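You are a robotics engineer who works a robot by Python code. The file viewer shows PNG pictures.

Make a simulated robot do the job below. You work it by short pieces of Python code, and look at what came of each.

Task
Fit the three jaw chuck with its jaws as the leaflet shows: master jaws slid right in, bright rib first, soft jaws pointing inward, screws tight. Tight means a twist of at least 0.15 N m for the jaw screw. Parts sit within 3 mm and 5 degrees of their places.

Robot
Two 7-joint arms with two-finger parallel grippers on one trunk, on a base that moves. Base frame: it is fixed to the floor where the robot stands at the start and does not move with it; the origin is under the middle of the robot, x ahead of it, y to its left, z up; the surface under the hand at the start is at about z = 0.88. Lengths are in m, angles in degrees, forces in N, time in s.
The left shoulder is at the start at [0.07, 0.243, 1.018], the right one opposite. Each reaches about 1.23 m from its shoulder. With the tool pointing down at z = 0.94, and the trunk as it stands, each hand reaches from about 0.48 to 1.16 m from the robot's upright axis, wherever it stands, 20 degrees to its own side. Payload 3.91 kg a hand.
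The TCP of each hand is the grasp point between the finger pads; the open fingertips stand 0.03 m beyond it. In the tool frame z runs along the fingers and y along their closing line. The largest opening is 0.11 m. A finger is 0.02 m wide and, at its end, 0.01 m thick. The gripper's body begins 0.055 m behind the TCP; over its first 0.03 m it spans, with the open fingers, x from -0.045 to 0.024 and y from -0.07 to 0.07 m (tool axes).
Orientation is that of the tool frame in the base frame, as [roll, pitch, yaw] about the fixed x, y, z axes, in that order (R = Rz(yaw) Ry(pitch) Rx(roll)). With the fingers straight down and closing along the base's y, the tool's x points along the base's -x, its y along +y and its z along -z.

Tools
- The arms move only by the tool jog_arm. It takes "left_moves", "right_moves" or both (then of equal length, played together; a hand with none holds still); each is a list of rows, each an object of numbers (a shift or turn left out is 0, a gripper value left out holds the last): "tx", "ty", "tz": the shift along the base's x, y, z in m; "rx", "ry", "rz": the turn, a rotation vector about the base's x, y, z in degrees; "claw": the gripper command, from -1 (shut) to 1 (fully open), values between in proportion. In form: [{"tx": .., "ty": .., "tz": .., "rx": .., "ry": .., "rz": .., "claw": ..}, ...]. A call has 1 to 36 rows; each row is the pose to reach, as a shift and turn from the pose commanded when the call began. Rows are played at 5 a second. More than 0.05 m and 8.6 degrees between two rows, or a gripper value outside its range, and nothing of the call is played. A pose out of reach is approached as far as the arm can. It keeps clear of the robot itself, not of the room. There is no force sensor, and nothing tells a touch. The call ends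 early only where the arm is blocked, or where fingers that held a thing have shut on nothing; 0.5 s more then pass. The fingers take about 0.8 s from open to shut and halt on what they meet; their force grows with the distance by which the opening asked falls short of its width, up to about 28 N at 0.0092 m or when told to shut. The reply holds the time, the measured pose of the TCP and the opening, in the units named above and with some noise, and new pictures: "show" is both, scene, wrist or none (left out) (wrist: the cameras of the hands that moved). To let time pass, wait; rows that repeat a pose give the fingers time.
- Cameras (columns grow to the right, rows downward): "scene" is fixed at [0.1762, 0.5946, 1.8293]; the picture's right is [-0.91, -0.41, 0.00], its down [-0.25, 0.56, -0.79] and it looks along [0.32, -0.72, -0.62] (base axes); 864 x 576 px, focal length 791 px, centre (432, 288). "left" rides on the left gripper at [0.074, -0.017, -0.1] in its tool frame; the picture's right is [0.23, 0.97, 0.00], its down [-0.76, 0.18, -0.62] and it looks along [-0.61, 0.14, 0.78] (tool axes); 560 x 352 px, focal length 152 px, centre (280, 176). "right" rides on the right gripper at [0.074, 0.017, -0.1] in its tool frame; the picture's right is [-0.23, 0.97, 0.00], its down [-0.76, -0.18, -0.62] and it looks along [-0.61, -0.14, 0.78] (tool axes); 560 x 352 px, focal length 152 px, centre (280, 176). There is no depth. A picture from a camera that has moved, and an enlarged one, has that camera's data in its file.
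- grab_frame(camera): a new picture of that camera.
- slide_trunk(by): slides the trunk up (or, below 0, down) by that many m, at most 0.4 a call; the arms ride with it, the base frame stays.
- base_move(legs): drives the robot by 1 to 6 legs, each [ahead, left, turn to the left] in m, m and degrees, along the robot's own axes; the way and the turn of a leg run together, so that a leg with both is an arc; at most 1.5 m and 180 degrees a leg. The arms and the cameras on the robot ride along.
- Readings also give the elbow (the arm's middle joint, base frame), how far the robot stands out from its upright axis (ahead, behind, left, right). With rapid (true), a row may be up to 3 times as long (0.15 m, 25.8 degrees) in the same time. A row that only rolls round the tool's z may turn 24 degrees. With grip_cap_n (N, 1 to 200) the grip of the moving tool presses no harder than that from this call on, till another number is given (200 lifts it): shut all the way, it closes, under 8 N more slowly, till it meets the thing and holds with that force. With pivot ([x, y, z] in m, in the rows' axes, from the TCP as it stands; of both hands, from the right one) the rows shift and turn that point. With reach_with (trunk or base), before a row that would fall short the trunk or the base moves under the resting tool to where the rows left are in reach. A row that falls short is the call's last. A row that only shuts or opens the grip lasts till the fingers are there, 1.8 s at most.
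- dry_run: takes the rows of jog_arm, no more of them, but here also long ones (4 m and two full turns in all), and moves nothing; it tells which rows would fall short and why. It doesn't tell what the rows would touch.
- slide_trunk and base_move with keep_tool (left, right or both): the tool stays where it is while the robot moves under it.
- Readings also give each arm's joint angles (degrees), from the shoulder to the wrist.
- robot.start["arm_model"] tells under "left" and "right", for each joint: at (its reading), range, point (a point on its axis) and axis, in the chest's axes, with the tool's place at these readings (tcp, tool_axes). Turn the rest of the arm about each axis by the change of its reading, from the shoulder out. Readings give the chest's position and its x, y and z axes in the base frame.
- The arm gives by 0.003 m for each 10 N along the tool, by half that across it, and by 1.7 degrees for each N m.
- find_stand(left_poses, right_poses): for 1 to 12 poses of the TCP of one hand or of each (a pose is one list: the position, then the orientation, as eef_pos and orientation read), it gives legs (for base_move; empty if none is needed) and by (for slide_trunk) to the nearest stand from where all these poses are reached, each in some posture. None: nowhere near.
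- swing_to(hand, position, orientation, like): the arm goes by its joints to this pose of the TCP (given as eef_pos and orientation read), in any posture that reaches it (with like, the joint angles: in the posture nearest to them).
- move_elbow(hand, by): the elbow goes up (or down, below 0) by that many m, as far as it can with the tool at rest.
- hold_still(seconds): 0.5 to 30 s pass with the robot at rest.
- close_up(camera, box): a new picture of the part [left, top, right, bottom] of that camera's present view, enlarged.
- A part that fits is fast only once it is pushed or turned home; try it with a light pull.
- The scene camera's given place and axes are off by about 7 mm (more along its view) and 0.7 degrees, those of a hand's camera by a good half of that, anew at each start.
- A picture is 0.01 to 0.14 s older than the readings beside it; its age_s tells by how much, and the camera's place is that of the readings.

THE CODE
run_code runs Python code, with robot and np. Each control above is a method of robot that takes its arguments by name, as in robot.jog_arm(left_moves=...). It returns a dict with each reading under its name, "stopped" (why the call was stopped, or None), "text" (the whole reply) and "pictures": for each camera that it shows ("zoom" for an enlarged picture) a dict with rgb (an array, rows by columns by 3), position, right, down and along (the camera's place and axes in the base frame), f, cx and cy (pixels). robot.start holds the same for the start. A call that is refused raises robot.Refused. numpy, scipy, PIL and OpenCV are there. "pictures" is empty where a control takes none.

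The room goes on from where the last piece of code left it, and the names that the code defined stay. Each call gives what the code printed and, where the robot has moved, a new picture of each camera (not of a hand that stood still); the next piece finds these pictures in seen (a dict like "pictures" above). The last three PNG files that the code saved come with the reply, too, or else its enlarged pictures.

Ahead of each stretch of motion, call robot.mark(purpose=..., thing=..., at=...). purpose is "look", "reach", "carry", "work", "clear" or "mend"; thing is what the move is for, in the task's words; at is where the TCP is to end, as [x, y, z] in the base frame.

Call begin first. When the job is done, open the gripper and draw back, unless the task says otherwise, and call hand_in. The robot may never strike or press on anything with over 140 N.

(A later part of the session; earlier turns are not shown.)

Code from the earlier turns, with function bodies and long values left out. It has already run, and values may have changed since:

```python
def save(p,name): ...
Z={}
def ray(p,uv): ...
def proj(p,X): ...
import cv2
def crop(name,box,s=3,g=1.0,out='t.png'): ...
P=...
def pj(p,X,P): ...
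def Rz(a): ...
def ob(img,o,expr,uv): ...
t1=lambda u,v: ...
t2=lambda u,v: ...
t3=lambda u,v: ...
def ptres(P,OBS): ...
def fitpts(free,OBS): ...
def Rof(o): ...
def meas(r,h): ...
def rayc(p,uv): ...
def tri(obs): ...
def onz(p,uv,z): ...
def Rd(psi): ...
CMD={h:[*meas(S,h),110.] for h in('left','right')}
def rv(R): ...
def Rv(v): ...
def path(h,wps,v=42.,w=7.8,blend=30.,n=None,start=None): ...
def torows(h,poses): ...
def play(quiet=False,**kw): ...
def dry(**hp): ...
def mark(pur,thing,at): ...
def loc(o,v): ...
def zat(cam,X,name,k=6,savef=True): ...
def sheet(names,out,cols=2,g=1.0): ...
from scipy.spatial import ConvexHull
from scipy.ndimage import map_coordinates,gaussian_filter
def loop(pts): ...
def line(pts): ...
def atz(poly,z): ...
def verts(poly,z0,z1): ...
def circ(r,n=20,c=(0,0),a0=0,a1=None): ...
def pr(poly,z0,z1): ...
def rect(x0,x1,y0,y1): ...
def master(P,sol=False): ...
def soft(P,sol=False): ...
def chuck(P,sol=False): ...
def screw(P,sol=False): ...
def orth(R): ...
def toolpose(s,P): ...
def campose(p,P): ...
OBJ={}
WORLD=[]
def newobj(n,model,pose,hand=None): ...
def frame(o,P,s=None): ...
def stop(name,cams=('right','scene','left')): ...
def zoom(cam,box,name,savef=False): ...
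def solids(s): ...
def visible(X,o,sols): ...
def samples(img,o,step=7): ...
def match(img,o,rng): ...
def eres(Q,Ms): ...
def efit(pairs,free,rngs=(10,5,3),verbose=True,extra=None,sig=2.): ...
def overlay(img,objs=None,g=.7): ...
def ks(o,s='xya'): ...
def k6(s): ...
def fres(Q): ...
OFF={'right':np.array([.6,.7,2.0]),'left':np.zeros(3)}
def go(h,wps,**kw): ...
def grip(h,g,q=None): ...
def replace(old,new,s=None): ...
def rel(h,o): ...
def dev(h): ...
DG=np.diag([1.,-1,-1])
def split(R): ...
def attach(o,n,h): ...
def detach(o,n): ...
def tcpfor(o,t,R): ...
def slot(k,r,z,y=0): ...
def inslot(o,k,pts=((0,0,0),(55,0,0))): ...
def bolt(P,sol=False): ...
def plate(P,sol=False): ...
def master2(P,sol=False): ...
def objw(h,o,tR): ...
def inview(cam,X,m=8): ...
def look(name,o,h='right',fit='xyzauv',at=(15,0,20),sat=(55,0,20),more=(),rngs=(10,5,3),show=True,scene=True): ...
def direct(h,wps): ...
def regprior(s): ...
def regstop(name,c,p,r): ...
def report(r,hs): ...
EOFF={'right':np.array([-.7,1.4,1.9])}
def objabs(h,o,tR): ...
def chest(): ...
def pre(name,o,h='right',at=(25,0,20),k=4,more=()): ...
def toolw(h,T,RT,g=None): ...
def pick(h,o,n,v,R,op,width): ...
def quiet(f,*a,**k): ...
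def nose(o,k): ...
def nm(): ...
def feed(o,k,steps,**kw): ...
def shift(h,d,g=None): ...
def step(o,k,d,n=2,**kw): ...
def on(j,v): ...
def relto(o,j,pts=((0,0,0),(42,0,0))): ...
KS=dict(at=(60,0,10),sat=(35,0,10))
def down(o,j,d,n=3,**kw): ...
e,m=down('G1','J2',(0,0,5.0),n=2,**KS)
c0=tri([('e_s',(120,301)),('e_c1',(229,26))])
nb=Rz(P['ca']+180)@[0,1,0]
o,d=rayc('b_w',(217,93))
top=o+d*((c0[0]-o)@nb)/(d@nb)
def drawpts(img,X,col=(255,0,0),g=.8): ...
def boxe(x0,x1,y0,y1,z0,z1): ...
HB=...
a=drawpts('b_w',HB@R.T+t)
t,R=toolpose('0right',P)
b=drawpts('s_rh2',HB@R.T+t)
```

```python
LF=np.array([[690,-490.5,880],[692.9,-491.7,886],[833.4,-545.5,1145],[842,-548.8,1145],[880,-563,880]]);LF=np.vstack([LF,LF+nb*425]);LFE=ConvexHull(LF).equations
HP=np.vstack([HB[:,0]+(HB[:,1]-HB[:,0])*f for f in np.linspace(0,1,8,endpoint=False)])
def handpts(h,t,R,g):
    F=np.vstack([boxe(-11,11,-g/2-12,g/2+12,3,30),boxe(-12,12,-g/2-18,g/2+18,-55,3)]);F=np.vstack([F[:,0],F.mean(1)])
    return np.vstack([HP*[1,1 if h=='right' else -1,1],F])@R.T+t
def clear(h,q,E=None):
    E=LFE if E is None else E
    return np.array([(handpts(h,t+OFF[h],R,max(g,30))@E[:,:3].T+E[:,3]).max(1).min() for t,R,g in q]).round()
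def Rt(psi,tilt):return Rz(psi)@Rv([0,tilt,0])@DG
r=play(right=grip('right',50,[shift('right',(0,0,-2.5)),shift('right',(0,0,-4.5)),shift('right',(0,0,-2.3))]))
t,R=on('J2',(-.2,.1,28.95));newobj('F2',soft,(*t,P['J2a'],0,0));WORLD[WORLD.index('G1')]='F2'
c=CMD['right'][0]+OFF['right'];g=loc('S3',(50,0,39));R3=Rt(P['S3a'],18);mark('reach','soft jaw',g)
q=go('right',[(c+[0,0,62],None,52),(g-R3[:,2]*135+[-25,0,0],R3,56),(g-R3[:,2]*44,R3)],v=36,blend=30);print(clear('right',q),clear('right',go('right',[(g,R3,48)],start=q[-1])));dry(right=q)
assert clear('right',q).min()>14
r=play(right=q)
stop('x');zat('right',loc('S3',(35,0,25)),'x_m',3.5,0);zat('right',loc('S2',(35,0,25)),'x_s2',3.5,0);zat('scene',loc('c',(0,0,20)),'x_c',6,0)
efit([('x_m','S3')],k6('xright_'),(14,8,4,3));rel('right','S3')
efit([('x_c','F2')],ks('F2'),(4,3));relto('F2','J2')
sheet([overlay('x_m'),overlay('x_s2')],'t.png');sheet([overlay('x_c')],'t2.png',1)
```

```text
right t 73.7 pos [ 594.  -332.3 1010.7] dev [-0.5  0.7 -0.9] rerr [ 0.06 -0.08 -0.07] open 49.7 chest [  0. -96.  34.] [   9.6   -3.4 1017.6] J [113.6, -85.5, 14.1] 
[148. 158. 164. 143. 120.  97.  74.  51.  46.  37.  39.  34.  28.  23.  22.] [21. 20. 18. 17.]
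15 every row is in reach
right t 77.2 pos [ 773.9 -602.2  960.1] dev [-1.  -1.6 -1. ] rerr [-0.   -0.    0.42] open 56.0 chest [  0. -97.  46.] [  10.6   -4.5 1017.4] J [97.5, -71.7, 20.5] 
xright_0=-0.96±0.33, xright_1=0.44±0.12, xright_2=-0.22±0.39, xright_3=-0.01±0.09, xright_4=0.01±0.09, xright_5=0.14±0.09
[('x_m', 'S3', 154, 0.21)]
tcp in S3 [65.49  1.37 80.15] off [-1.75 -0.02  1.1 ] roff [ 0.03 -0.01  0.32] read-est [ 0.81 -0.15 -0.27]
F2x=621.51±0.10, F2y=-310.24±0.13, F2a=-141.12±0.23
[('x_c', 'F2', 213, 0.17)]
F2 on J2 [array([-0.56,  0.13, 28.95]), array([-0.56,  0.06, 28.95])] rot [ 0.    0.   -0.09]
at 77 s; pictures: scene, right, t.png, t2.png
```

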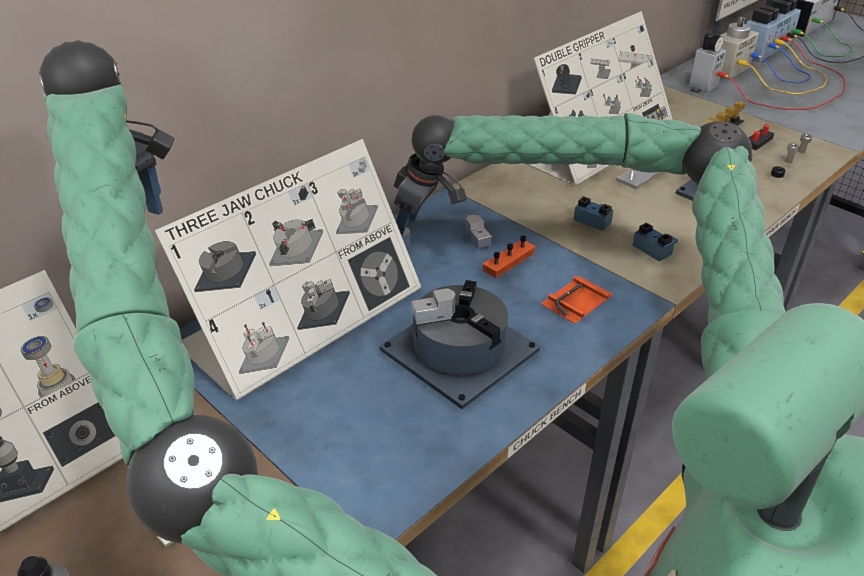

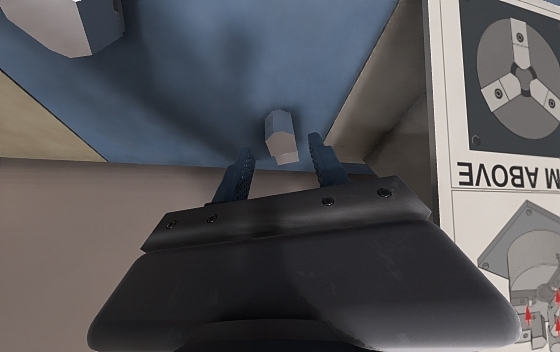

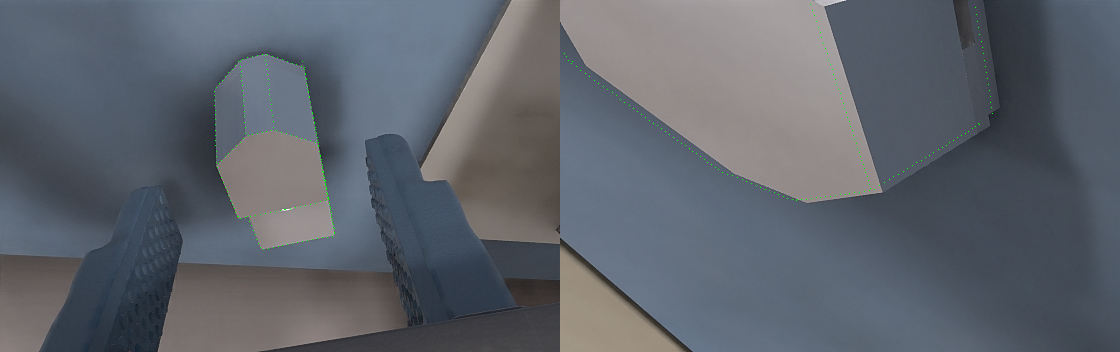

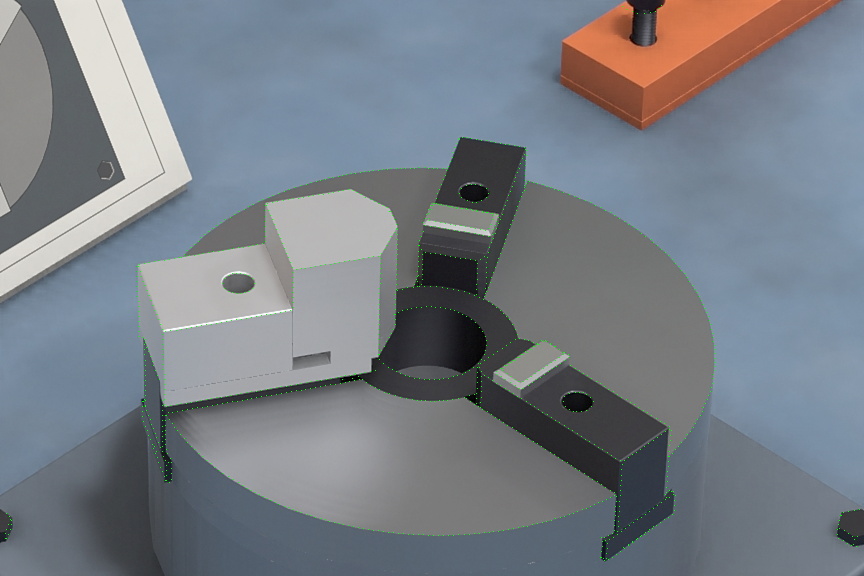

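```python
efit([('x_m','S3'),('x_s2','S2')],k6('xright_'),(14,8,4,3));rel('right','S3')
pick('right','S3','G2',(50,0,39),R3,48,30)
EOFF['right']=np.array([-.8,.7,1.4])
T,RT=objabs('right','G2',on('J1',(0,0,41.5)));c=CMD['right'][0]
mark('carry','soft jaw',tcpfor('G2',*on('J1',(0,0,28.9)))[0])
q=path('right',[(c-R3[:,2]*130+[-15,0,0],),(T+[6,-10,34],RT),(T,RT)],v=34,blend=45);print(clear('right',q));dry(right=q);assert clear('right',q).min()>14
r=play(right=q)
KS['more']=('J1','J3','F2')
E=look('y','G2',rngs=(14,8,4,3),scene=False,**KS);relto('G2','J1');rel('right','J1')
```

```text
xright_0=-1.77±0.13, xright_1=0.44±0.12, xright_2=0.86±0.12, xright_3=-0.05±0.08, xright_4=0.10±0.08, xright_5=0.20±0.05
[('x_m', 'S3', 150, 0.26), ('x_s2', 'S2', 124, 0.16)]
tcp in S3 [66.3   1.35 81.22] off [-2.56 -0.02  2.18] roff [-0.    0.08  0.38] read-est [ 1.62 -0.14 -1.35]
right t 79.3 pos [ 791.8 -597.5  918.8] dev [ 0.6  1.4 -0. ] rerr [0.09 0.18 0.23] open 49.7 chest [   1. -100.   46.] [  10.8   -4.5 1017.4] J [97.2, -67.0, 21.2] 
right t 80.3 pos [ 792.1 -597.   918.8] dev [ 0.9  1.9 -0. ] rerr [-0.2   0.17  0.24] open 29.8 chest [  0. -99.  46.] [  10.8   -4.5 1017.4] J [96.8, -66.9, 21.4] 
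[ 16.  19.  23.  28.  41.  37.  32.  38.  53.  69.  85. 101. 118. 136. 153. 167. 164. 162.]
18 every row is in reach
right t 84.4 pos [ 563.4 -389.2 1022.5] dev [-1.5  1.  -0.5] rerr [-0.13  0.17  0.16] open 29.8 chest [  0. -93.  37.] [   9.9   -4.2 1017.6] J [103.0, -96.6, 134.7] 
yright_0=0.50±0.08, yright_1=0.65±0.09, yright_2=0.63±0.10, yright_3=-0.01±0.07, yright_4=0.14±0.05, yright_5=0.10±0.08, G2x=-34.33±0.19, G2y=-0.04±0.15, G2z=51.35±0.21, G2a=-0.25±0.13, G2u=-0.02±0.14, G2v=-18.08±0.12
[('y_m', 'G2', 124, 0.1), ('y_m', 'c', 116, 0.13), ('y_m', 'J1', 1, 0.78), ('y_m', 'J3', 99, 0.45), ('y_m', 'F2', 88, 0.44), ('y_n', 'G2', 145, 0.13), ('y_n', 'c', 35, 0.14)]
G2 on J1 [array([ 3.26,  0.57, 42.76]), array([ 3.26,  0.54, 42.72])] rot [ 0.18  0.06 -0.04]
tcp in J1 [51.87  0.51 80.87] off [-1.6   2.47  1.77] roff [-0.19  0.25  0.2 ] read-est [ 0.17 -0.03 -0.42]
at 84 s; pictures: scene, right, t.png, t2.png
```

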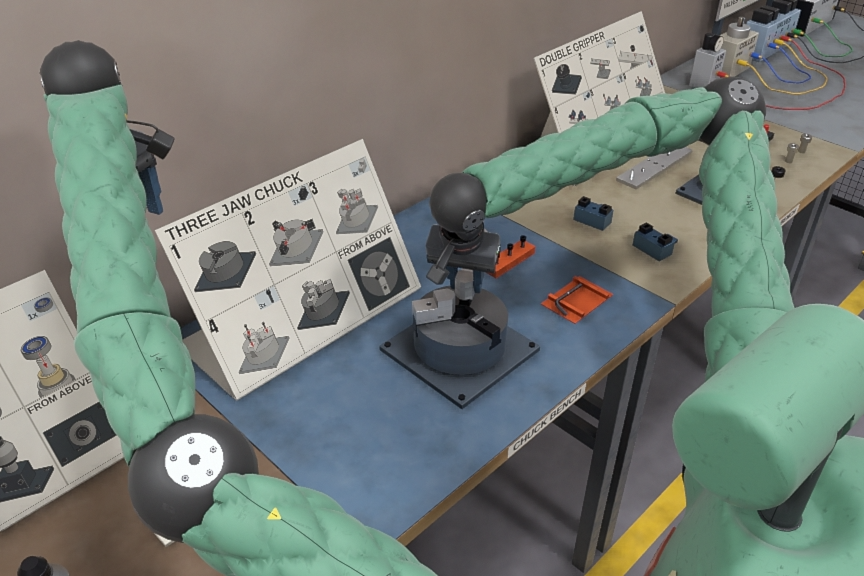

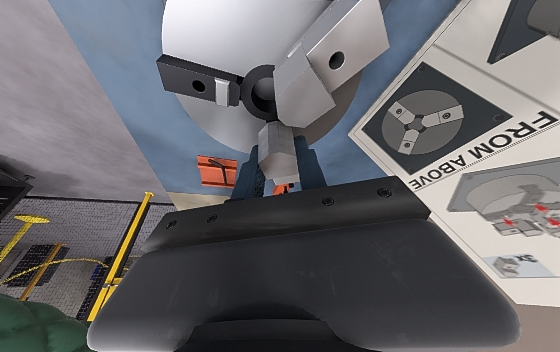

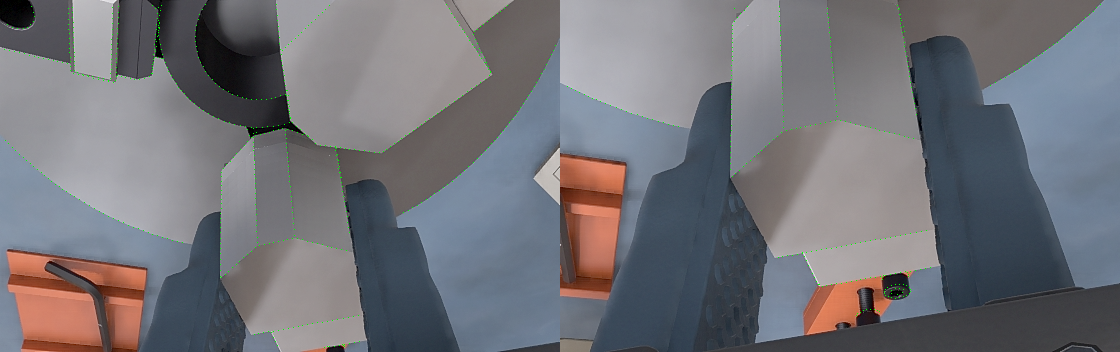

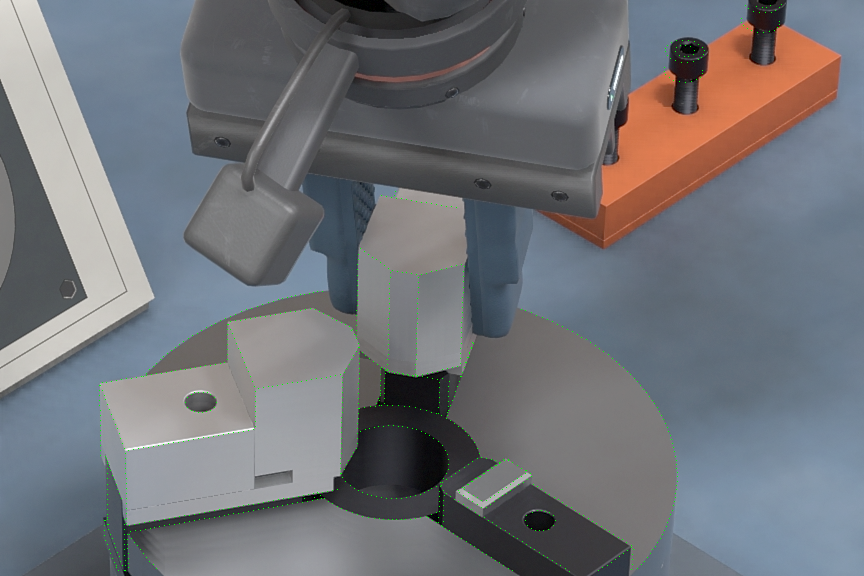

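```python
zat('right',loc('J3',(28,0,34)),'y_j3',4,0);zat('right',loc('F2',(30,0,30)),'y_f2',3,0);zat('right',(425,-570,890),'y_key',6,0)
YE=[('y_m','G2'),('y_m','c'),('y_n','G2'),('y_n','c'),('y_s','G2'),('y_j3','J3'),('y_j3','c'),('y_f2','F2'),('y_f2','c'),('x_c','F2'),('x_c','J3'),('w_m','J3')]
efit(YE,k6('yright_')+ks('G2','xyzauv')+ks('J3','xyza')+ks('F2','xyza'),(4,3));inslot('J3',0);relto('F2','J2');e=relto('G2','J1')
def seat(o,j,e):
    e,m=down(o,j,(-.85*e[0],-.8*e[1],37.6-e[2]),**KS)
    if m[2]<1.3 and np.abs(e[:2]).max()<1.1:e,m=down(o,j,(-.7*e[0],-.7*e[1],31.3-e[2]),**KS)
    return e,m
e,m=seat('G2','J1',e)
```

```text
yright_0=0.52±0.07, yright_1=0.55±0.08, yright_2=0.50±0.08, yright_3=-0.03±0.06, yright_4=0.14±0.05, yright_5=0.07±0.05, G2x=-34.42±0.16, G2y=-0.09±0.14, G2z=51.46±0.18, G2a=-0.25±0.13, G2u=0.01±0.14, G2v=-18.06±0.12, J3x=484.29±0.06, J3y=-332.72±0.12, J3z=942.06±0.10, J3a=-21.14±0.15, F2x=621.52±0.09, F2y=-310.30±0.13, F2z=970.95±0.12, F2a=-141.14±0.14
[('y_m', 'G2', 123, 0.14), ('y_m', 'c', 117, 0.16), ('y_n', 'G2', 146, 0.16), ('y_n', 'c', 35, 0.16), ('y_s', 'G2', 91, 0.2), ('y_j3', 'J3', 249, 0.32), ('y_j3', 'c', 178, 0.32), ('y_f2', 'F2', 225, 0.31), ('y_f2', 'c', 109, 0.15), ('x_c', 'F2', 213, 0.19), ('x_c', 'J3', 180, 0.28), ('w_m', 'J3', 18, 0.18)]
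J3 in slot 0 [array([ 79.9 ,   0.03, -22.06]), array([ 24.9 ,   0.2 , -22.06])] rot [ 0.    0.   -0.17]
F2 on J2 [array([-0.53,  0.19, 28.93]), array([-0.53,  0.1 , 28.93])] rot [ 0.    0.   -0.11]
G2 on J1 [array([ 3.01,  0.64, 42.58]), array([ 3.01,  0.59, 42.49])] rot [ 0.21  0.12 -0.06]
right t 85.2 pos [ 565.5 -392.  1019.1] dev [-0.3  0.7  1. ] rerr [-0.13  0.17  0.16] open 29.8 chest [  0. -94.  36.] [  10.    -4.1 1017.6] J [102.5, -96.4, 134.5] 
G2 on J1 [array([ 0.32, -0.84, 38.6 ]), array([ 0.32, -0.92, 38.54])] rot [ 0.24  0.08 -0.11]
  miss [-0.14 -1.04  0.94]
right t 86.2 pos [ 565.5 -392.8 1010.3] dev [ 0.3  0.2 -0.5] rerr [-0.03  0.19  0.16] open 29.8 chest [  1. -94.  38.] [  10.    -4.2 1017.8] J [101.7, -96.4, 134.8] 
G2 on J1 [array([-0.52,  0.32, 30.55]), array([-0.52,  0.22, 30.54])] rot [ 0.24  0.03 -0.14]
  miss [-0.61  0.5  -0.76]
at 86 s; pictures: scene, right, t.png, t2.png
```

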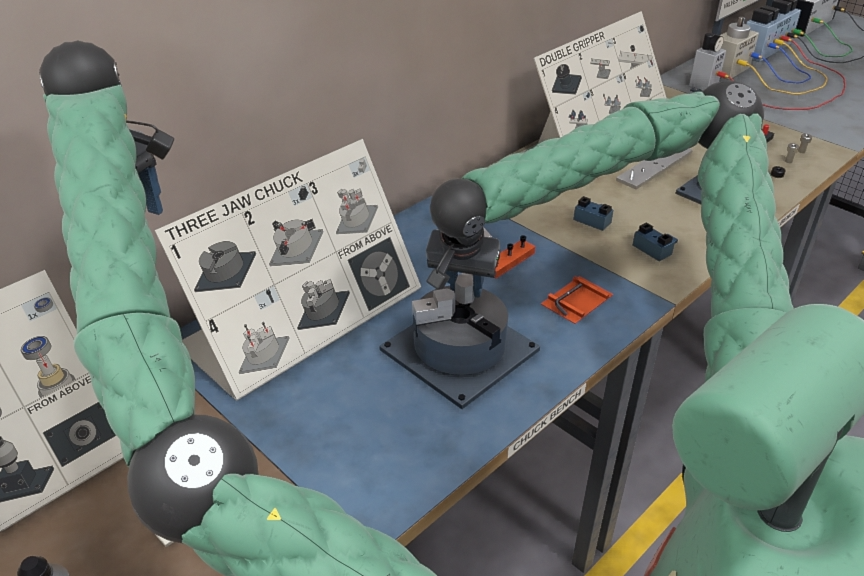

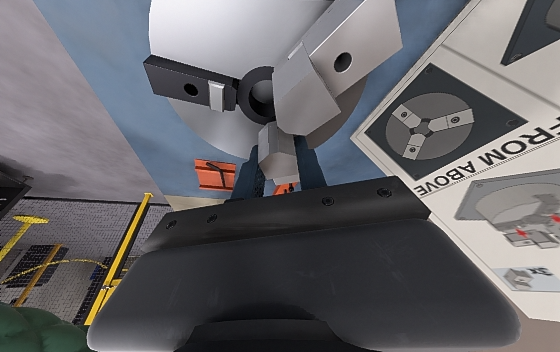

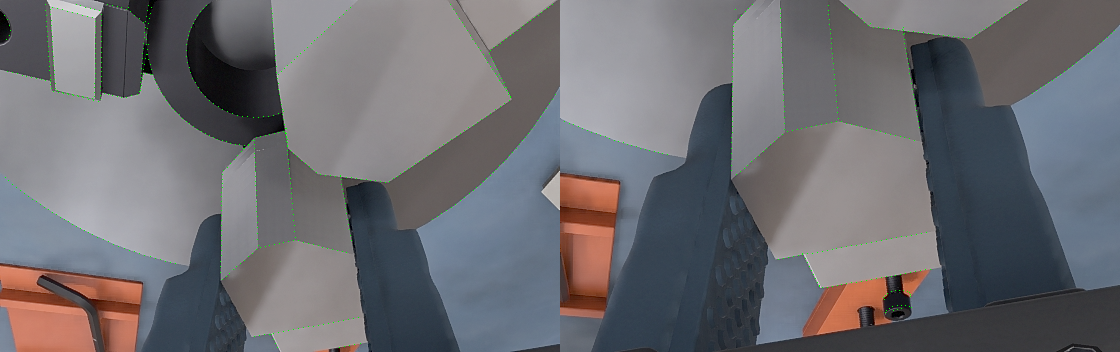

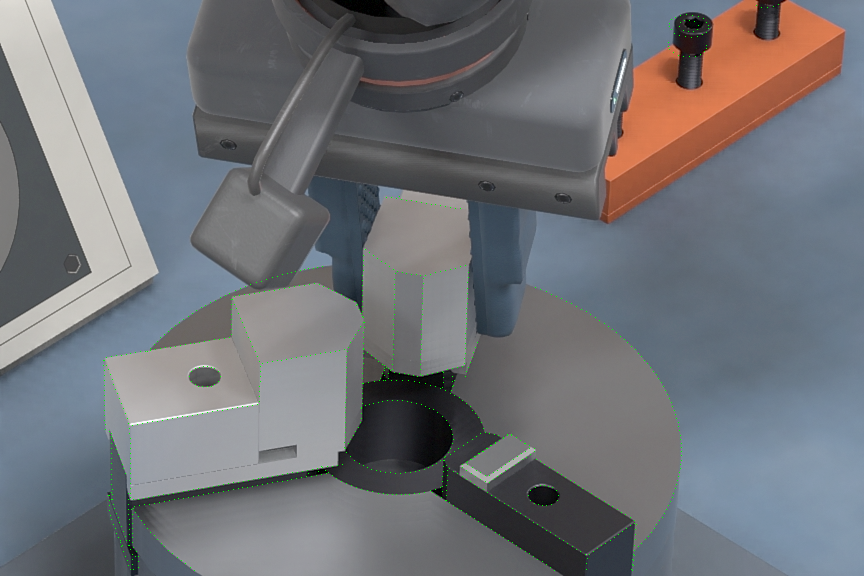

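```python
mark('work','soft jaw',tcpfor('G2',*on('J1',(0,0,28.9)))[0])
e,m=down('G2','J1',(.35,-.1,25.4-e[2]),**KS);assert e[2]<29.3
detach('G2','F1');mark('clear','soft jaw',CMD['right'][0]+[0,0,60])
r=play(right=grip('right',48,[shift('right',(0,0,2.5))]))
c=CMD['right'][0]+OFF['right'];g=loc('S2',(35,0,41));mark('reach','soft jaw',g);R2=Rd(P['S2a']+180)
q=go('right',[(c+[0,-3,62],None,50),(g+[-10,35,110],R2,56),(g+[0,0,40],R2)],v=36,blend=30);print(clear('right',q));dry(right=q)
r=play(right=q)
E=pre('z','S2',at=(35,0,25),k=3.5)
zat('scene',loc('c',(0,0,20)),'z_c',6,0);efit([('z_c','F1')],ks('F1'),(4,3));relto('F1','J1');sheet([overlay('z_c')],'t2.png',1)
```

```text
right t 87.1 pos [ 565.1 -391.7 1008.6] dev [-0.1  0.9  2.9] rerr [-0.1  -0.02  0.13] open 29.8 chest [  1. -89.  33.] [   9.5   -3.7 1018. ] J [101.4, -96.1, 135.0] 
G2 on J1 [array([ 0.21, -0.06, 29.17]), array([ 0.21, -0.22, 29.07])] rot [ 0.06  0.13 -0.21]
  miss [ 0.38 -0.34  3.67]
right t 87.8 pos [ 564.2 -392.3 1008. ] dev [-1.   0.3 -0.2] rerr [-0.   -0.    0.03] open 47.7 chest [  0. -93.  38.] [   9.9   -4.3 1017.7] J [101.4, -96.1, 135.0] 
[150. 160. 168. 149. 129. 109.  90.  76.  81.  98. 119. 120. 121. 121.]
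14 every row is in reach
right t 91.1 pos [ 656.2 -690.6  961.9] dev [ 0.  -0.1  0.7] rerr [-0.09  0.35  0.05] open 53.6 chest [  0. -92.  50.] [   8.7   -5.4 1017.5] J [99.0, -96.0, 56.7] 
zright_0=-2.39±0.20, zright_1=-1.31±0.24, zright_2=0.34±0.37, zright_3=0.03±0.10, zright_4=0.06±0.10, zright_5=0.01±0.10, S2x=630.45±0.14, S2y=-667.30±0.20, S2a=-42.37±0.18
[('z_m', 'S2', 161, 0.17), ('z_s', 'S2', 119, 0.17)]
moved [ 0.12 -0.4   0.08]
tcp in S2 [33.57 -2.3  81.57] off [-2.36  0.31  2.37] roff [-0.11  0.33  0.03] read-est [2.5  1.02 0.11]
F1x=571.75±0.14, F1y=-440.28±0.14, F1a=98.70±0.17
[('z_c', 'F1', 159, 0.15)]
F1 on J1 [array([ 0.06,  0.16, 29.17]), array([ 0.06, -0.11, 29.07])] rot [ 0.06  0.13 -0.38]
at 91 s; pictures: scene, right, t.png, t2.png
```

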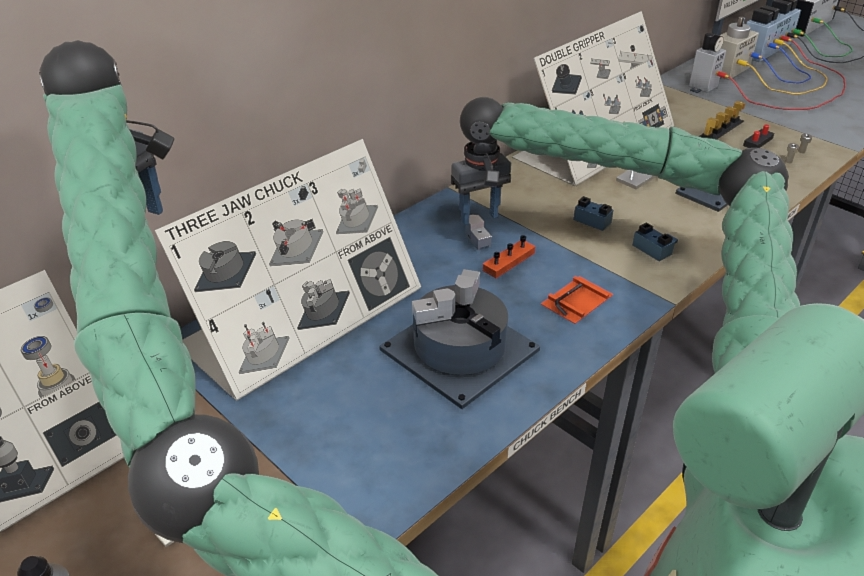

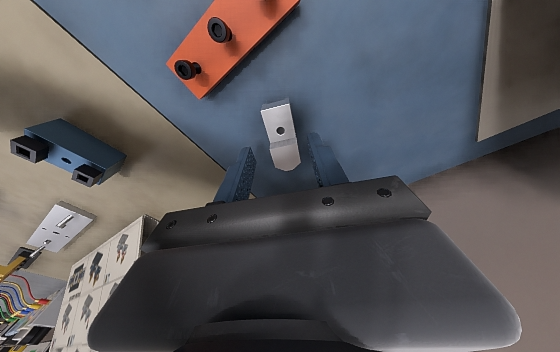

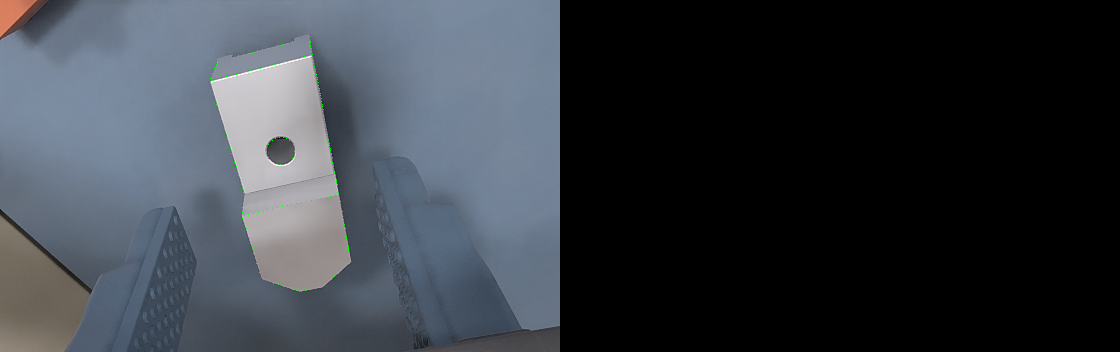

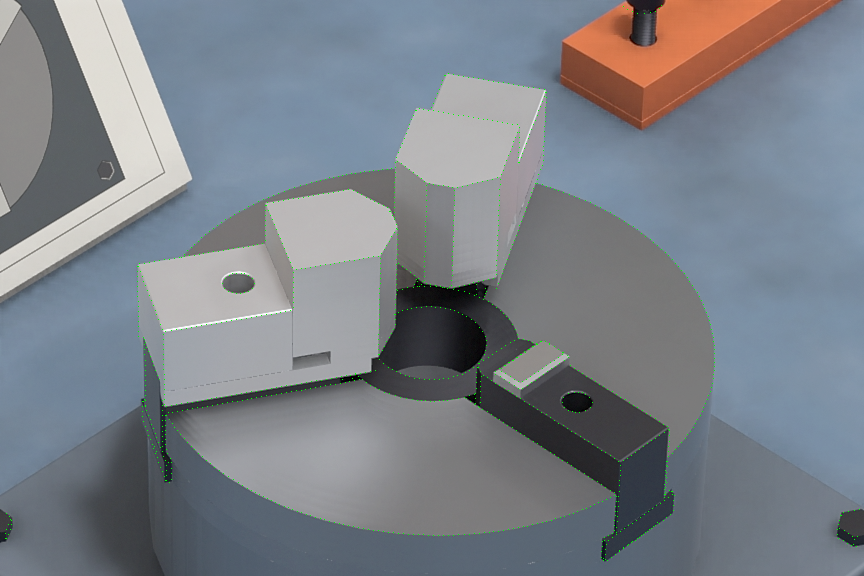

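```python
for i in(1,2,3):zat('right',loc(f'B{i}',(0,0,-4)),f'z_b{i}',6,0)
pick('right','S2','G3',(35,0,41),Rd(P['S2a']+180),48,30)
EOFF['right']=np.array([-.8,2.,1.6])
T,RT=objabs('right','G3',on('J3',(-.5,0,41.5)));T2,_=objabs('right','G3',on('J3',(-14,0,95)));c=CMD['right'][0]
mark('carry','soft jaw',tcpfor('G3',*on('J3',(0,0,28.9)))[0])
q=path('right',[(c+[-8,15,150],),(T2,RT),(T,RT)],v=36,blend=45);print(clear('right',q));dry(right=q)
r=play(right=q)
KS=dict(at=(12,0,5),sat=(35,0,10),more=('J3','F1','F2'))
E=look('A','G3',rngs=(14,8,4,3),**KS);e=relto('G3','J3');rel('right','J3')
```

```text
right t 92.7 pos [ 658.  -689.7  920.2] dev [-0.8  0.1 -0.4] rerr [0.1  0.27 0.1 ] open 49.9 chest [  0. -92.  51.] [   8.7   -5.5 1017.5] J [97.9, -92.1, 56.8] 
right t 93.6 pos [ 658.5 -689.5  920.2] dev [-0.3  0.3 -0.4] rerr [-0.04  0.26 -0.1 ] open 29.7 chest [  1. -91.  49.] [   8.7   -5.3 1017.5] J [97.8, -92.0, 56.8] 
[120. 118. 122. 126. 127. 112. 105. 101. 123. 146. 168. 190. 213. 235. 256. 251. 237. 232.]
18 every row is in reach
right t 97.8 pos [ 516.3 -345.4 1025.3] dev [-1.1  0.4  0.5] rerr [0.2  0.24 0.14] open 29.7 chest [  2. -91.  37.] [   9.3   -3.9 1017.1] J [115.6, -90.3, 76.9] 
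Aright_0=0.88±0.09, Aright_1=0.24±0.13, Aright_2=-0.44±0.15, Aright_3=-0.04±0.06, Aright_4=0.01±0.05, Aright_5=0.03±0.04, G3x=34.11±0.16, G3y=0.03±0.10, G3z=40.86±0.20, G3a=-180.11±0.17, G3u=-0.02±0.19, G3v=-0.19±0.28
[('A_m', 'G3', 105, 0.35), ('A_m', 'c', 118, 0.15), ('A_m', 'C0', 26, 0.14), ('A_m', 'J3', 48, 0.52), ('A_m', 'F2', 8, 0.12), ('A_n', 'G3', 67, 0.3), ('A_n', 'c', 16, 0.14), ('A_n', 'F1', 4, 0.92), ('A_n', 'F2', 7, 0.18), ('A_b0', 'C0', 35, 0.17), ('A_b0', 'c', 37, 0.23), ('A_b1', 'C0', 39, 0.13), ('A_s', 'G3', 104, 0.19)]
G3 on J3 [array([-0.14, -0.19, 42.66]), array([-0.14, -0.19, 42.61])] rot [-0.06  0.07  0.01]
tcp in J3 [34.15 -0.12 83.36] off [-1.17  2.01  2.46] roff [0.06 0.26 0.12] read-est [ 0.2  -0.25 -0.12]
at 98 s; pictures: scene, right, t.png, t2.png
```

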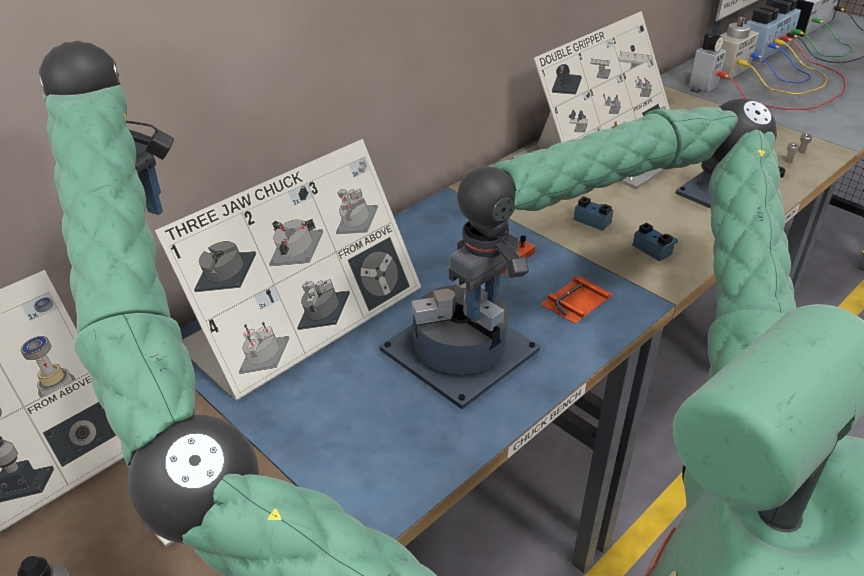

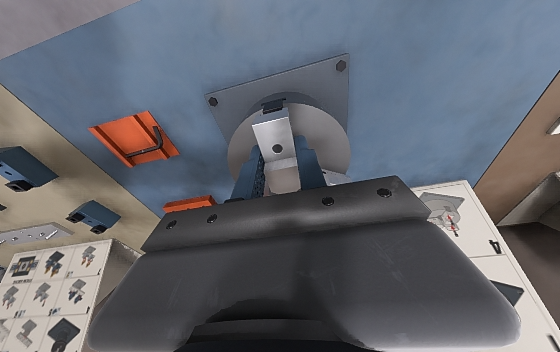

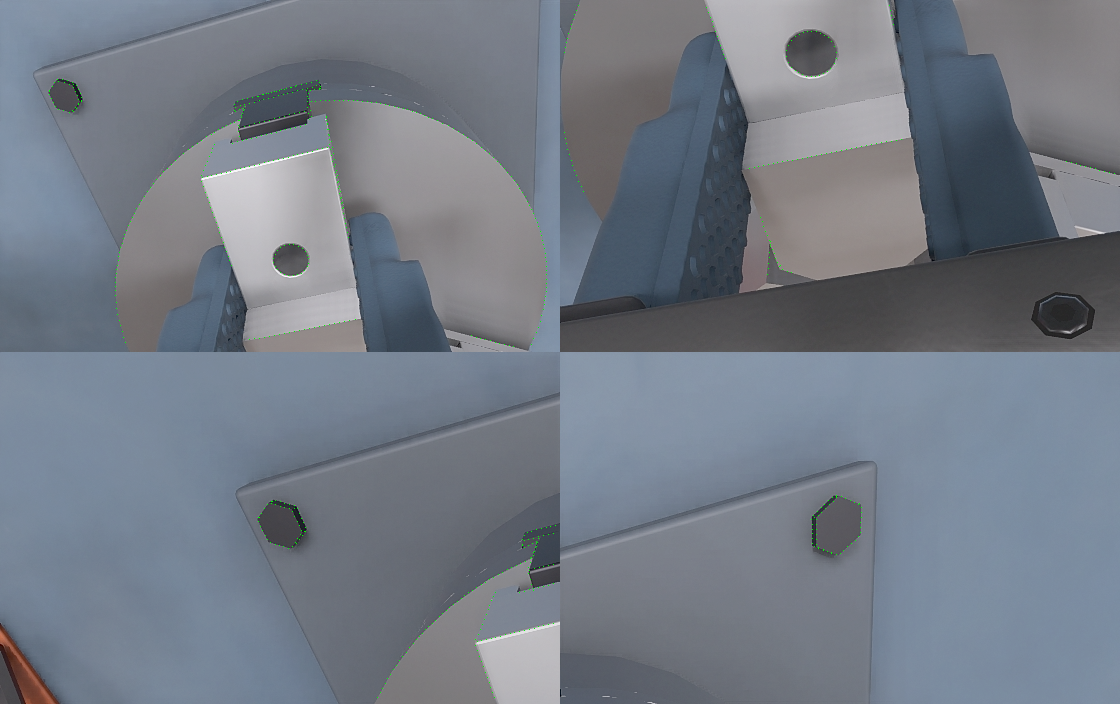

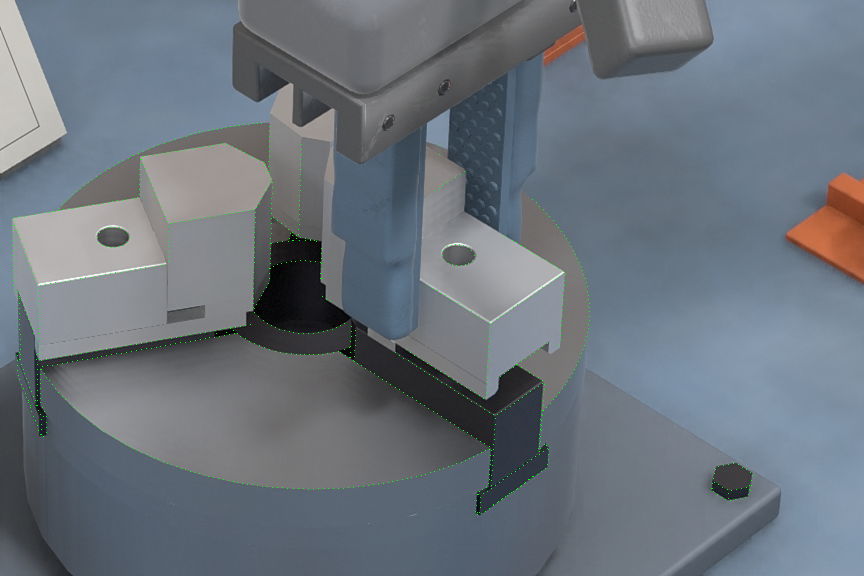

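```python
zat('right',(425,-570,890),'A_key',6,0)
e,m=down('G3','J3',(0,.1,36-e[2]),**KS)
assert m[2]<1.3 and np.abs(e[:2]).max()<1.1
e,m=down('G3','J3',(-.6*e[0],-.6*e[1],31.-e[2]),**KS)
assert e[2]<31.9
mark('work','soft jaw',tcpfor('G3',*on('J3',(0,0,28.9)))[0])
e,m=down('G3','J3',(-.5*e[0],-.5*e[1],25.4-e[2]),**KS)
```

```text
right t 98.7 pos [ 516.2 -344.7 1018.3] dev [-1.2  1.   0.1] rerr [0.2  0.24 0.14] open 29.7 chest [  0. -91.  39.] [   9.4   -4.2 1017.1] J [115.1, -89.8, 77.0] 
G3 on J3 [array([ 0.44, -0.34, 36.55]), array([ 0.44, -0.38, 36.48])] rot [-0.05  0.09 -0.05]
  miss [ 0.58 -0.3   0.48]
right t 99.7 pos [ 516.8 -344.1 1013.3] dev [-0.4  1.3  0.6] rerr [0.24 0.34 0.14] open 29.7 chest [  0. -91.  38.] [   9.4   -4.1 1017.1] J [114.6, -89.3, 77.1] 
G3 on J3 [array([ 0.46,  0.14, 30.75]), array([ 0.46,  0.09, 30.69])] rot [-0.09  0.08 -0.07]
  miss [ 0.28  0.25 -0.31]
right t 100.5 pos [ 516.3 -344.4 1011.2] dev [-0.7  0.9  3.8] rerr [0.26 0.11 0.14] open 29.7 chest [  1. -87.  34.] [   9.    -3.7 1017.3] J [114.3, -89.1, 77.2] 
G3 on J3 [array([-0.16,  0.2 , 28.72]), array([-0.16,  0.12, 28.75])] rot [-0.06 -0.04 -0.12]
  miss [-0.39  0.07  3.35]
at 101 s; pictures: scene, right, t.png, t2.png
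```

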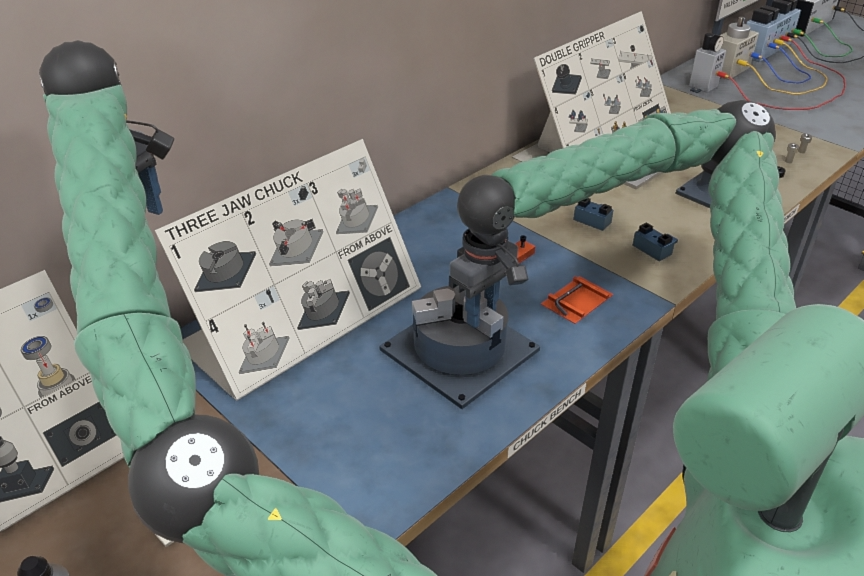

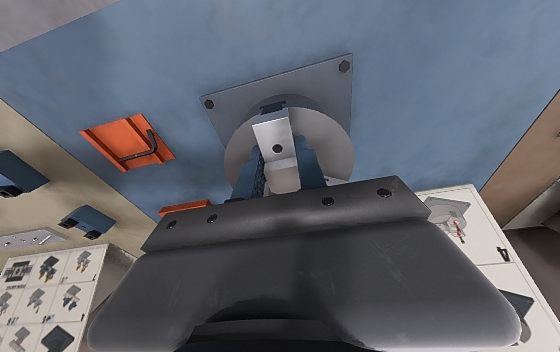

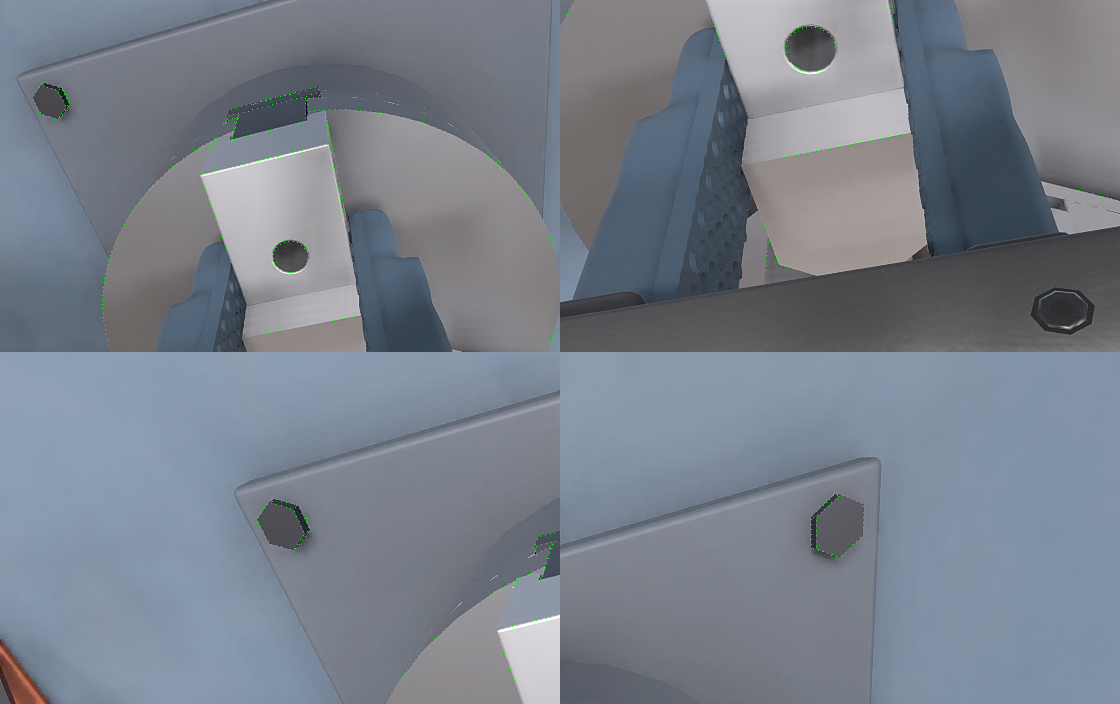

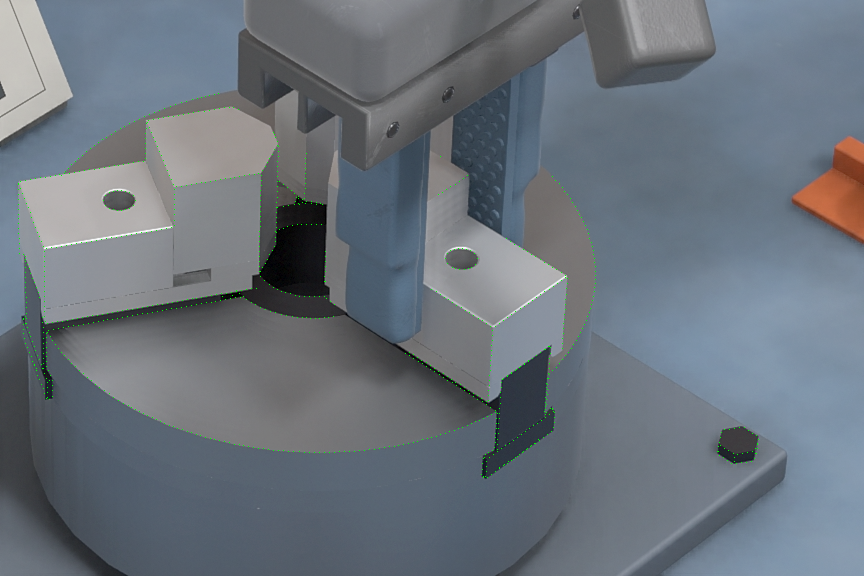

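```python
P.update(hc=.5,hL=38.,hr=4.)
def screw2(P,sol=False):
    if sol:return [np.vstack([pr(circ(P['hR'],24),-P['hH'],-P['hc']),atz(circ(P['hR']-P['hc'],24),0)]),pr(circ(P['hr'],16),-P['hL'],-7)]
    return np.vstack([loop(atz(circ(P['hR']-.3*P['hc'],24),-.3*P['hc'])),loop(atz(circ(P['hR'],24),-P['hH'])),loop(atz(circ(P['hS'],6),0)),loop(atz(circ(P['hr']-.2,16),-P['hL']+.3))])
for i in(1,2,3):OBJ[f'B{i}']=(screw2,None);P[f'B{i}u']=P[f'B{i}v']=0.
BP={1:['a_scr','z_b1','s_scr','r_scr2'],2:['a_scr','z_b2','s_scr','r_scr2'],3:['a_scr3','z_b3','s_scr','r_scr2']}
for i in BP:efit([(n,f'B{i}') for n in BP[i]],ks(f'B{i}','xyz'),(14,8,4),0)
def rectify(img,t,R,half=8,res=24):
    g=(np.arange(2*half*res)+.5)/res-half;X,Y=np.meshgrid(g,-g);U=pj(img,t+X[...,None]*R[:,0]+Y[...,None]*R[:,1],P)-.5
    return cv2.remap(Z[img]['rgb'],U[...,0].astype(np.float32),U[...,1].astype(np.float32),cv2.INTER_CUBIC)
def hexscan(imgs,o,a0=0):
    t,R=frame(o,P,Z[imgs[0]]['stop']);sc=[]
    A=np.arange(0,60,1.)+a0
    for a in A:
        s=0
        for im in imgs:
            G=Z[im]['rgb'].astype(np.float32).mean(2);v=[]
            for k in(.88,1.12):
                E=loop(atz(circ(P['hS']*k,6,a0=a),0));X=np.vstack([E[:,0]+(E[:,1]-E[:,0])*f for f in np.linspace(0,1,10,endpoint=False)])+t;U=pj(im,X,P)-.5;v.append(np.log(map_coordinates(G,[U[:,1],U[:,0]],order=1)+3))
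            s+=(v[1]-v[0]).mean()
        sc.append(s)
    return (np.degrees(np.angle((np.array(sc)*np.exp(6j*np.radians(A))).sum()))/6)%60
for i in BP:P[f'B{i}a']=hexscan(BP[i][:1],f'B{i}')
efit([(n,f'B{i}') for i in BP for n in BP[i]],sum([ks(f'B{i}','xyzauv') for i in BP],[])+['hR','hH','hS'],(5,3))
sheet([overlay(n,g=.5) for n in('a_scr','a_scr3','z_b2','z_b3')],'t.png')
sheet([rectify(n,loc(b,(0,0,0)),np.eye(3)) for n,b in(('a_scr','B1'),('z_b2','B2'),('z_b3','B3'))],'t2.png',3,.4)
```

```text
B1x=582.71±0.08, B1y=-606.14±0.14, B1z=922.13±0.24, B1a=36.45±3.02, B1u=-0.08±0.73, B1v=0.43±1.08, B2x=568.29±0.05, B2y=-644.13±0.04, B2z=921.28±0.14, B2a=38.59±2.15, B2u=0.39±0.50, B2v=1.32±0.45, B3x=553.93±0.07, B3y=-681.68±0.09, B3z=921.27±0.14, B3a=37.80±2.50, B3u=0.61±0.59, B3v=1.38±0.80, hR=6.69±0.02, hH=7.82±0.15, hS=3.54±0.05
[('a_scr', 'B1', 81, 0.37), ('z_b1', 'B1', 2, 0.4), ('s_scr', 'B1', 44, 0.35), ('r_scr2', 'B1', 44, 0.34), ('a_scr', 'B2', 86, 0.65), ('z_b2', 'B2', 124, 0.29), ('s_scr', 'B2', 46, 1.24), ('r_scr2', 'B2', 42, 0.62), ('a_scr3', 'B3', 93, 0.57), ('z_b3', 'B3', 102, 0.38), ('s_scr', 'B3', 45, 1.21), ('r_scr2', 'B3', 43, 0.84)]
at 101 s; pictures: t.png, t2.png
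```

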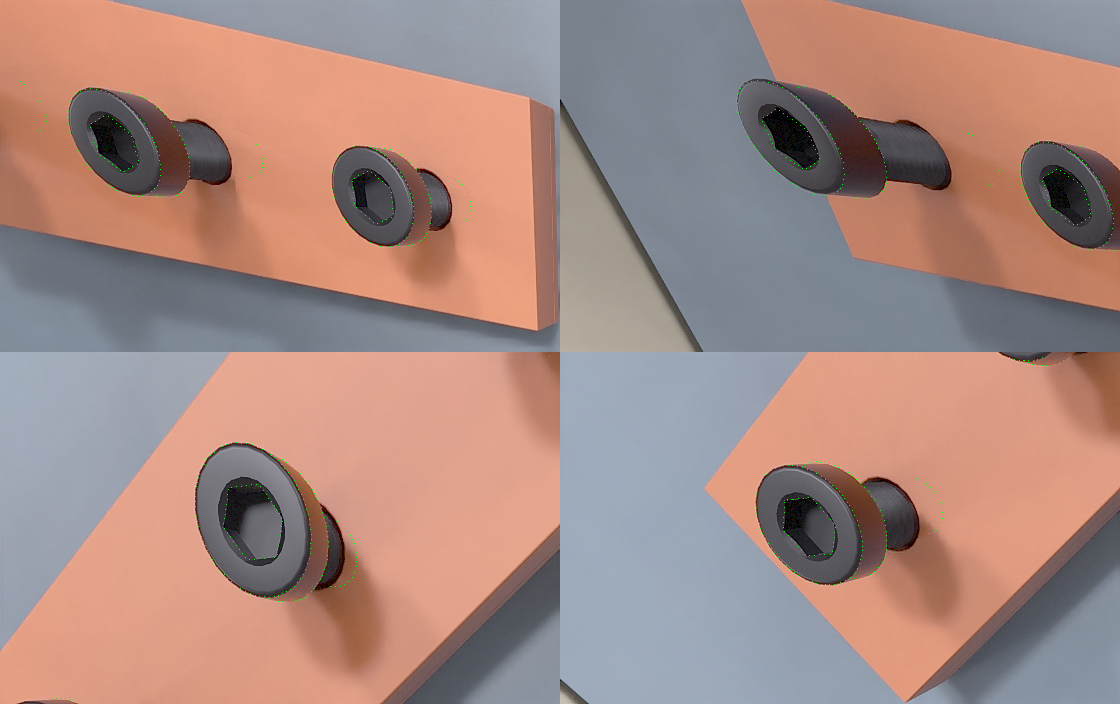

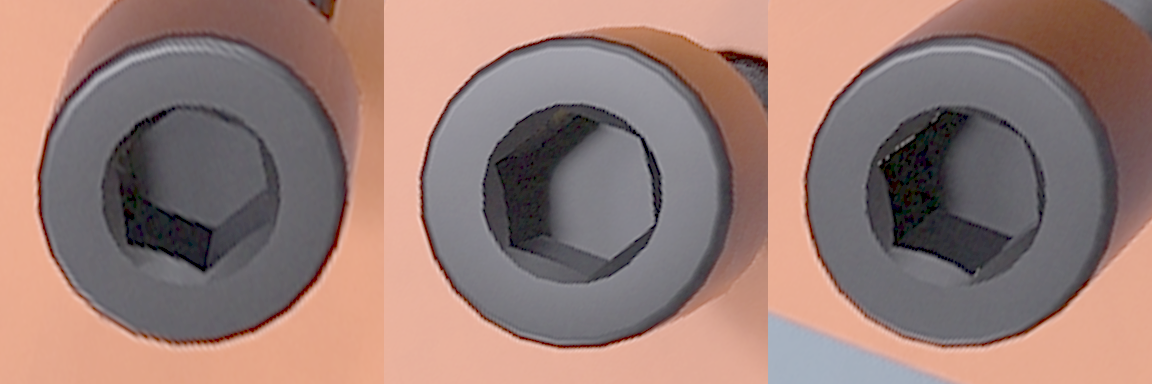

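```python
P.update(hR=6.55,hH=8.,hS=3.65)
def screw2(P,sol=False):
    if sol:return [np.vstack([pr(circ(P['hR'],24),-P['hH'],-P['hc']),atz(circ(P['hR']-P['hc'],24),0)]),pr(circ(P['hr'],16),-P['hL'],-7)]
    return np.vstack([loop(atz(circ(P['hR']-.3*P['hc'],24),-.3*P['hc'])),loop(atz(circ(P['hR'],24),-P['hH'])),loop(atz(circ(P['hS'],18),0))])
def screw3(P,sol=False):
    return screw2(P,True) if sol else np.vstack([screw2(P),loop(atz(circ(P['hr']-.2,16),-P['hL']+.3))])
for i in(1,2,3):OBJ[f'B{i}']=(screw2,None);P[f'B{i}a']=39.;P[f'B{i}u']=P[f'B{i}v']=0.
efit([(n,f'B{i}') for i in BP for n in BP[i]]+[('z_m','S2')],sum([ks(f'B{i}','xyz') for i in BP],[])+k6('zright_'),(5,3))
detach('G3','F3');mark('clear','soft jaw',CMD['right'][0]+[0,0,60])
r=play(right=grip('right',48,[shift('right',(0,0,2.5))]))
OFF['right']=np.array([-1.,1.,2.])
c=CMD['right'][0]+OFF['right'];RB=Rd(P['F3a']+180);g=loc('B1',(0,0,23.5))+RB[:,0]*3;mark('reach','jaw screw',g)
q=go('right',[(c+[-4,0,66],None,48),(g+[-18,65,120],RB,30),(g+[0,0,22],RB)],v=36,blend=40);print(clear('right',q));dry(right=q)
r=play(right=q)
def preb(name,b):
    stop(name);zat('right',loc(b,(0,0,-4)),name+'_m',5,0);zat('scene',loc(b,(0,0,0)),name+'_s',6,0)
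    efit([(name+'_m',b),(name+'_s',b)],k6(name+'right_')+ks(b,'xy'),(14,8,4,3));rel('right',b);sheet([overlay(name+'_m')],'t.png')
preb('B','B1')
zat('scene',loc('c',(0,0,20)),'B_c',6,0);efit([('B_c','F3')],ks('F3'),(4,3));relto('F3','J3');sheet([overlay('B_c')],'t2.png',1)
```

```text
B1x=582.70±0.07, B1y=-606.14±0.12, B1z=922.31±0.23, B2x=568.33±0.06, B2y=-643.55±0.10, B2z=922.24±0.16, B3x=553.97±0.06, B3y=-680.90±0.13, B3z=922.26±0.16, zright_0=-2.65±0.11, zright_1=-1.01±0.12, zright_2=0.54±0.18, zright_3=-0.02±0.09, zright_4=-0.00±0.09, zright_5=-0.15±0.06
[('a_scr', 'B1', 80, 0.37), ('s_scr', 'B1', 55, 0.53), ('r_scr2', 'B1', 53, 0.22), ('a_scr', 'B2', 87, 0.31), ('z_b2', 'B2', 127, 0.89), ('s_scr', 'B2', 56, 0.77), ('r_scr2', 'B2', 56, 0.18), ('a_scr3', 'B3', 88, 0.3), ('z_b3', 'B3', 101, 0.59), ('s_scr', 'B3', 55, 0.77), ('r_scr2', 'B3', 55, 0.25), ('z_m', 'S2', 160, 0.4)]
right t 101.4 pos [ 514.5 -344.9 1010.8] dev [-2.5  0.4  0.9] rerr [0.29 0.21 0.14] open 47.6 chest [  0. -90.  37.] [   9.2   -4.  1017.1] J [114.3, -89.0, 77.2] 
[230. 241. 253. 239. 220. 202. 184. 164. 140. 115. 105. 109. 104.]
13 every row is in reach
right t 104.5 pos [ 578.9 -603.4  967.2] dev [-1.   1.7 -0.6] rerr [ 0.09 -0.04  0.26] open 31.9 chest [  0. -88.  48.] [   8.6   -4.9 1017.7] J [98.0, -102.2, 47.2] 
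Bright_0=-1.55±0.38, Bright_1=-0.17±0.42, Bright_2=-1.77±0.68, Bright_3=0.02±0.10, Bright_4=0.11±0.10, Bright_5=-0.04±0.10, B1x=582.97±0.26, B1y=-605.99±0.38
[('B_m', 'B1', 55, 0.26), ('B_s', 'B1', 31, 0.58)]
tcp in B1 [-2.26  3.98 46.25] off [-2.2   1.74  2.75] roff [ 0.06 -0.12  0.29] read-est [ 0.19  0.92 -1.36]
F3x=484.15±0.08, F3y=-332.53±0.13, F3a=-21.26±0.20
[('B_c', 'F3', 188, 0.16)]
F3 on J3 [array([-0.2 ,  0.13, 28.72]), array([-0.2 ,  0.04, 28.75])] rot [-0.06 -0.04 -0.12]
at 104 s; pictures: scene, right, t.png, t2.png
```

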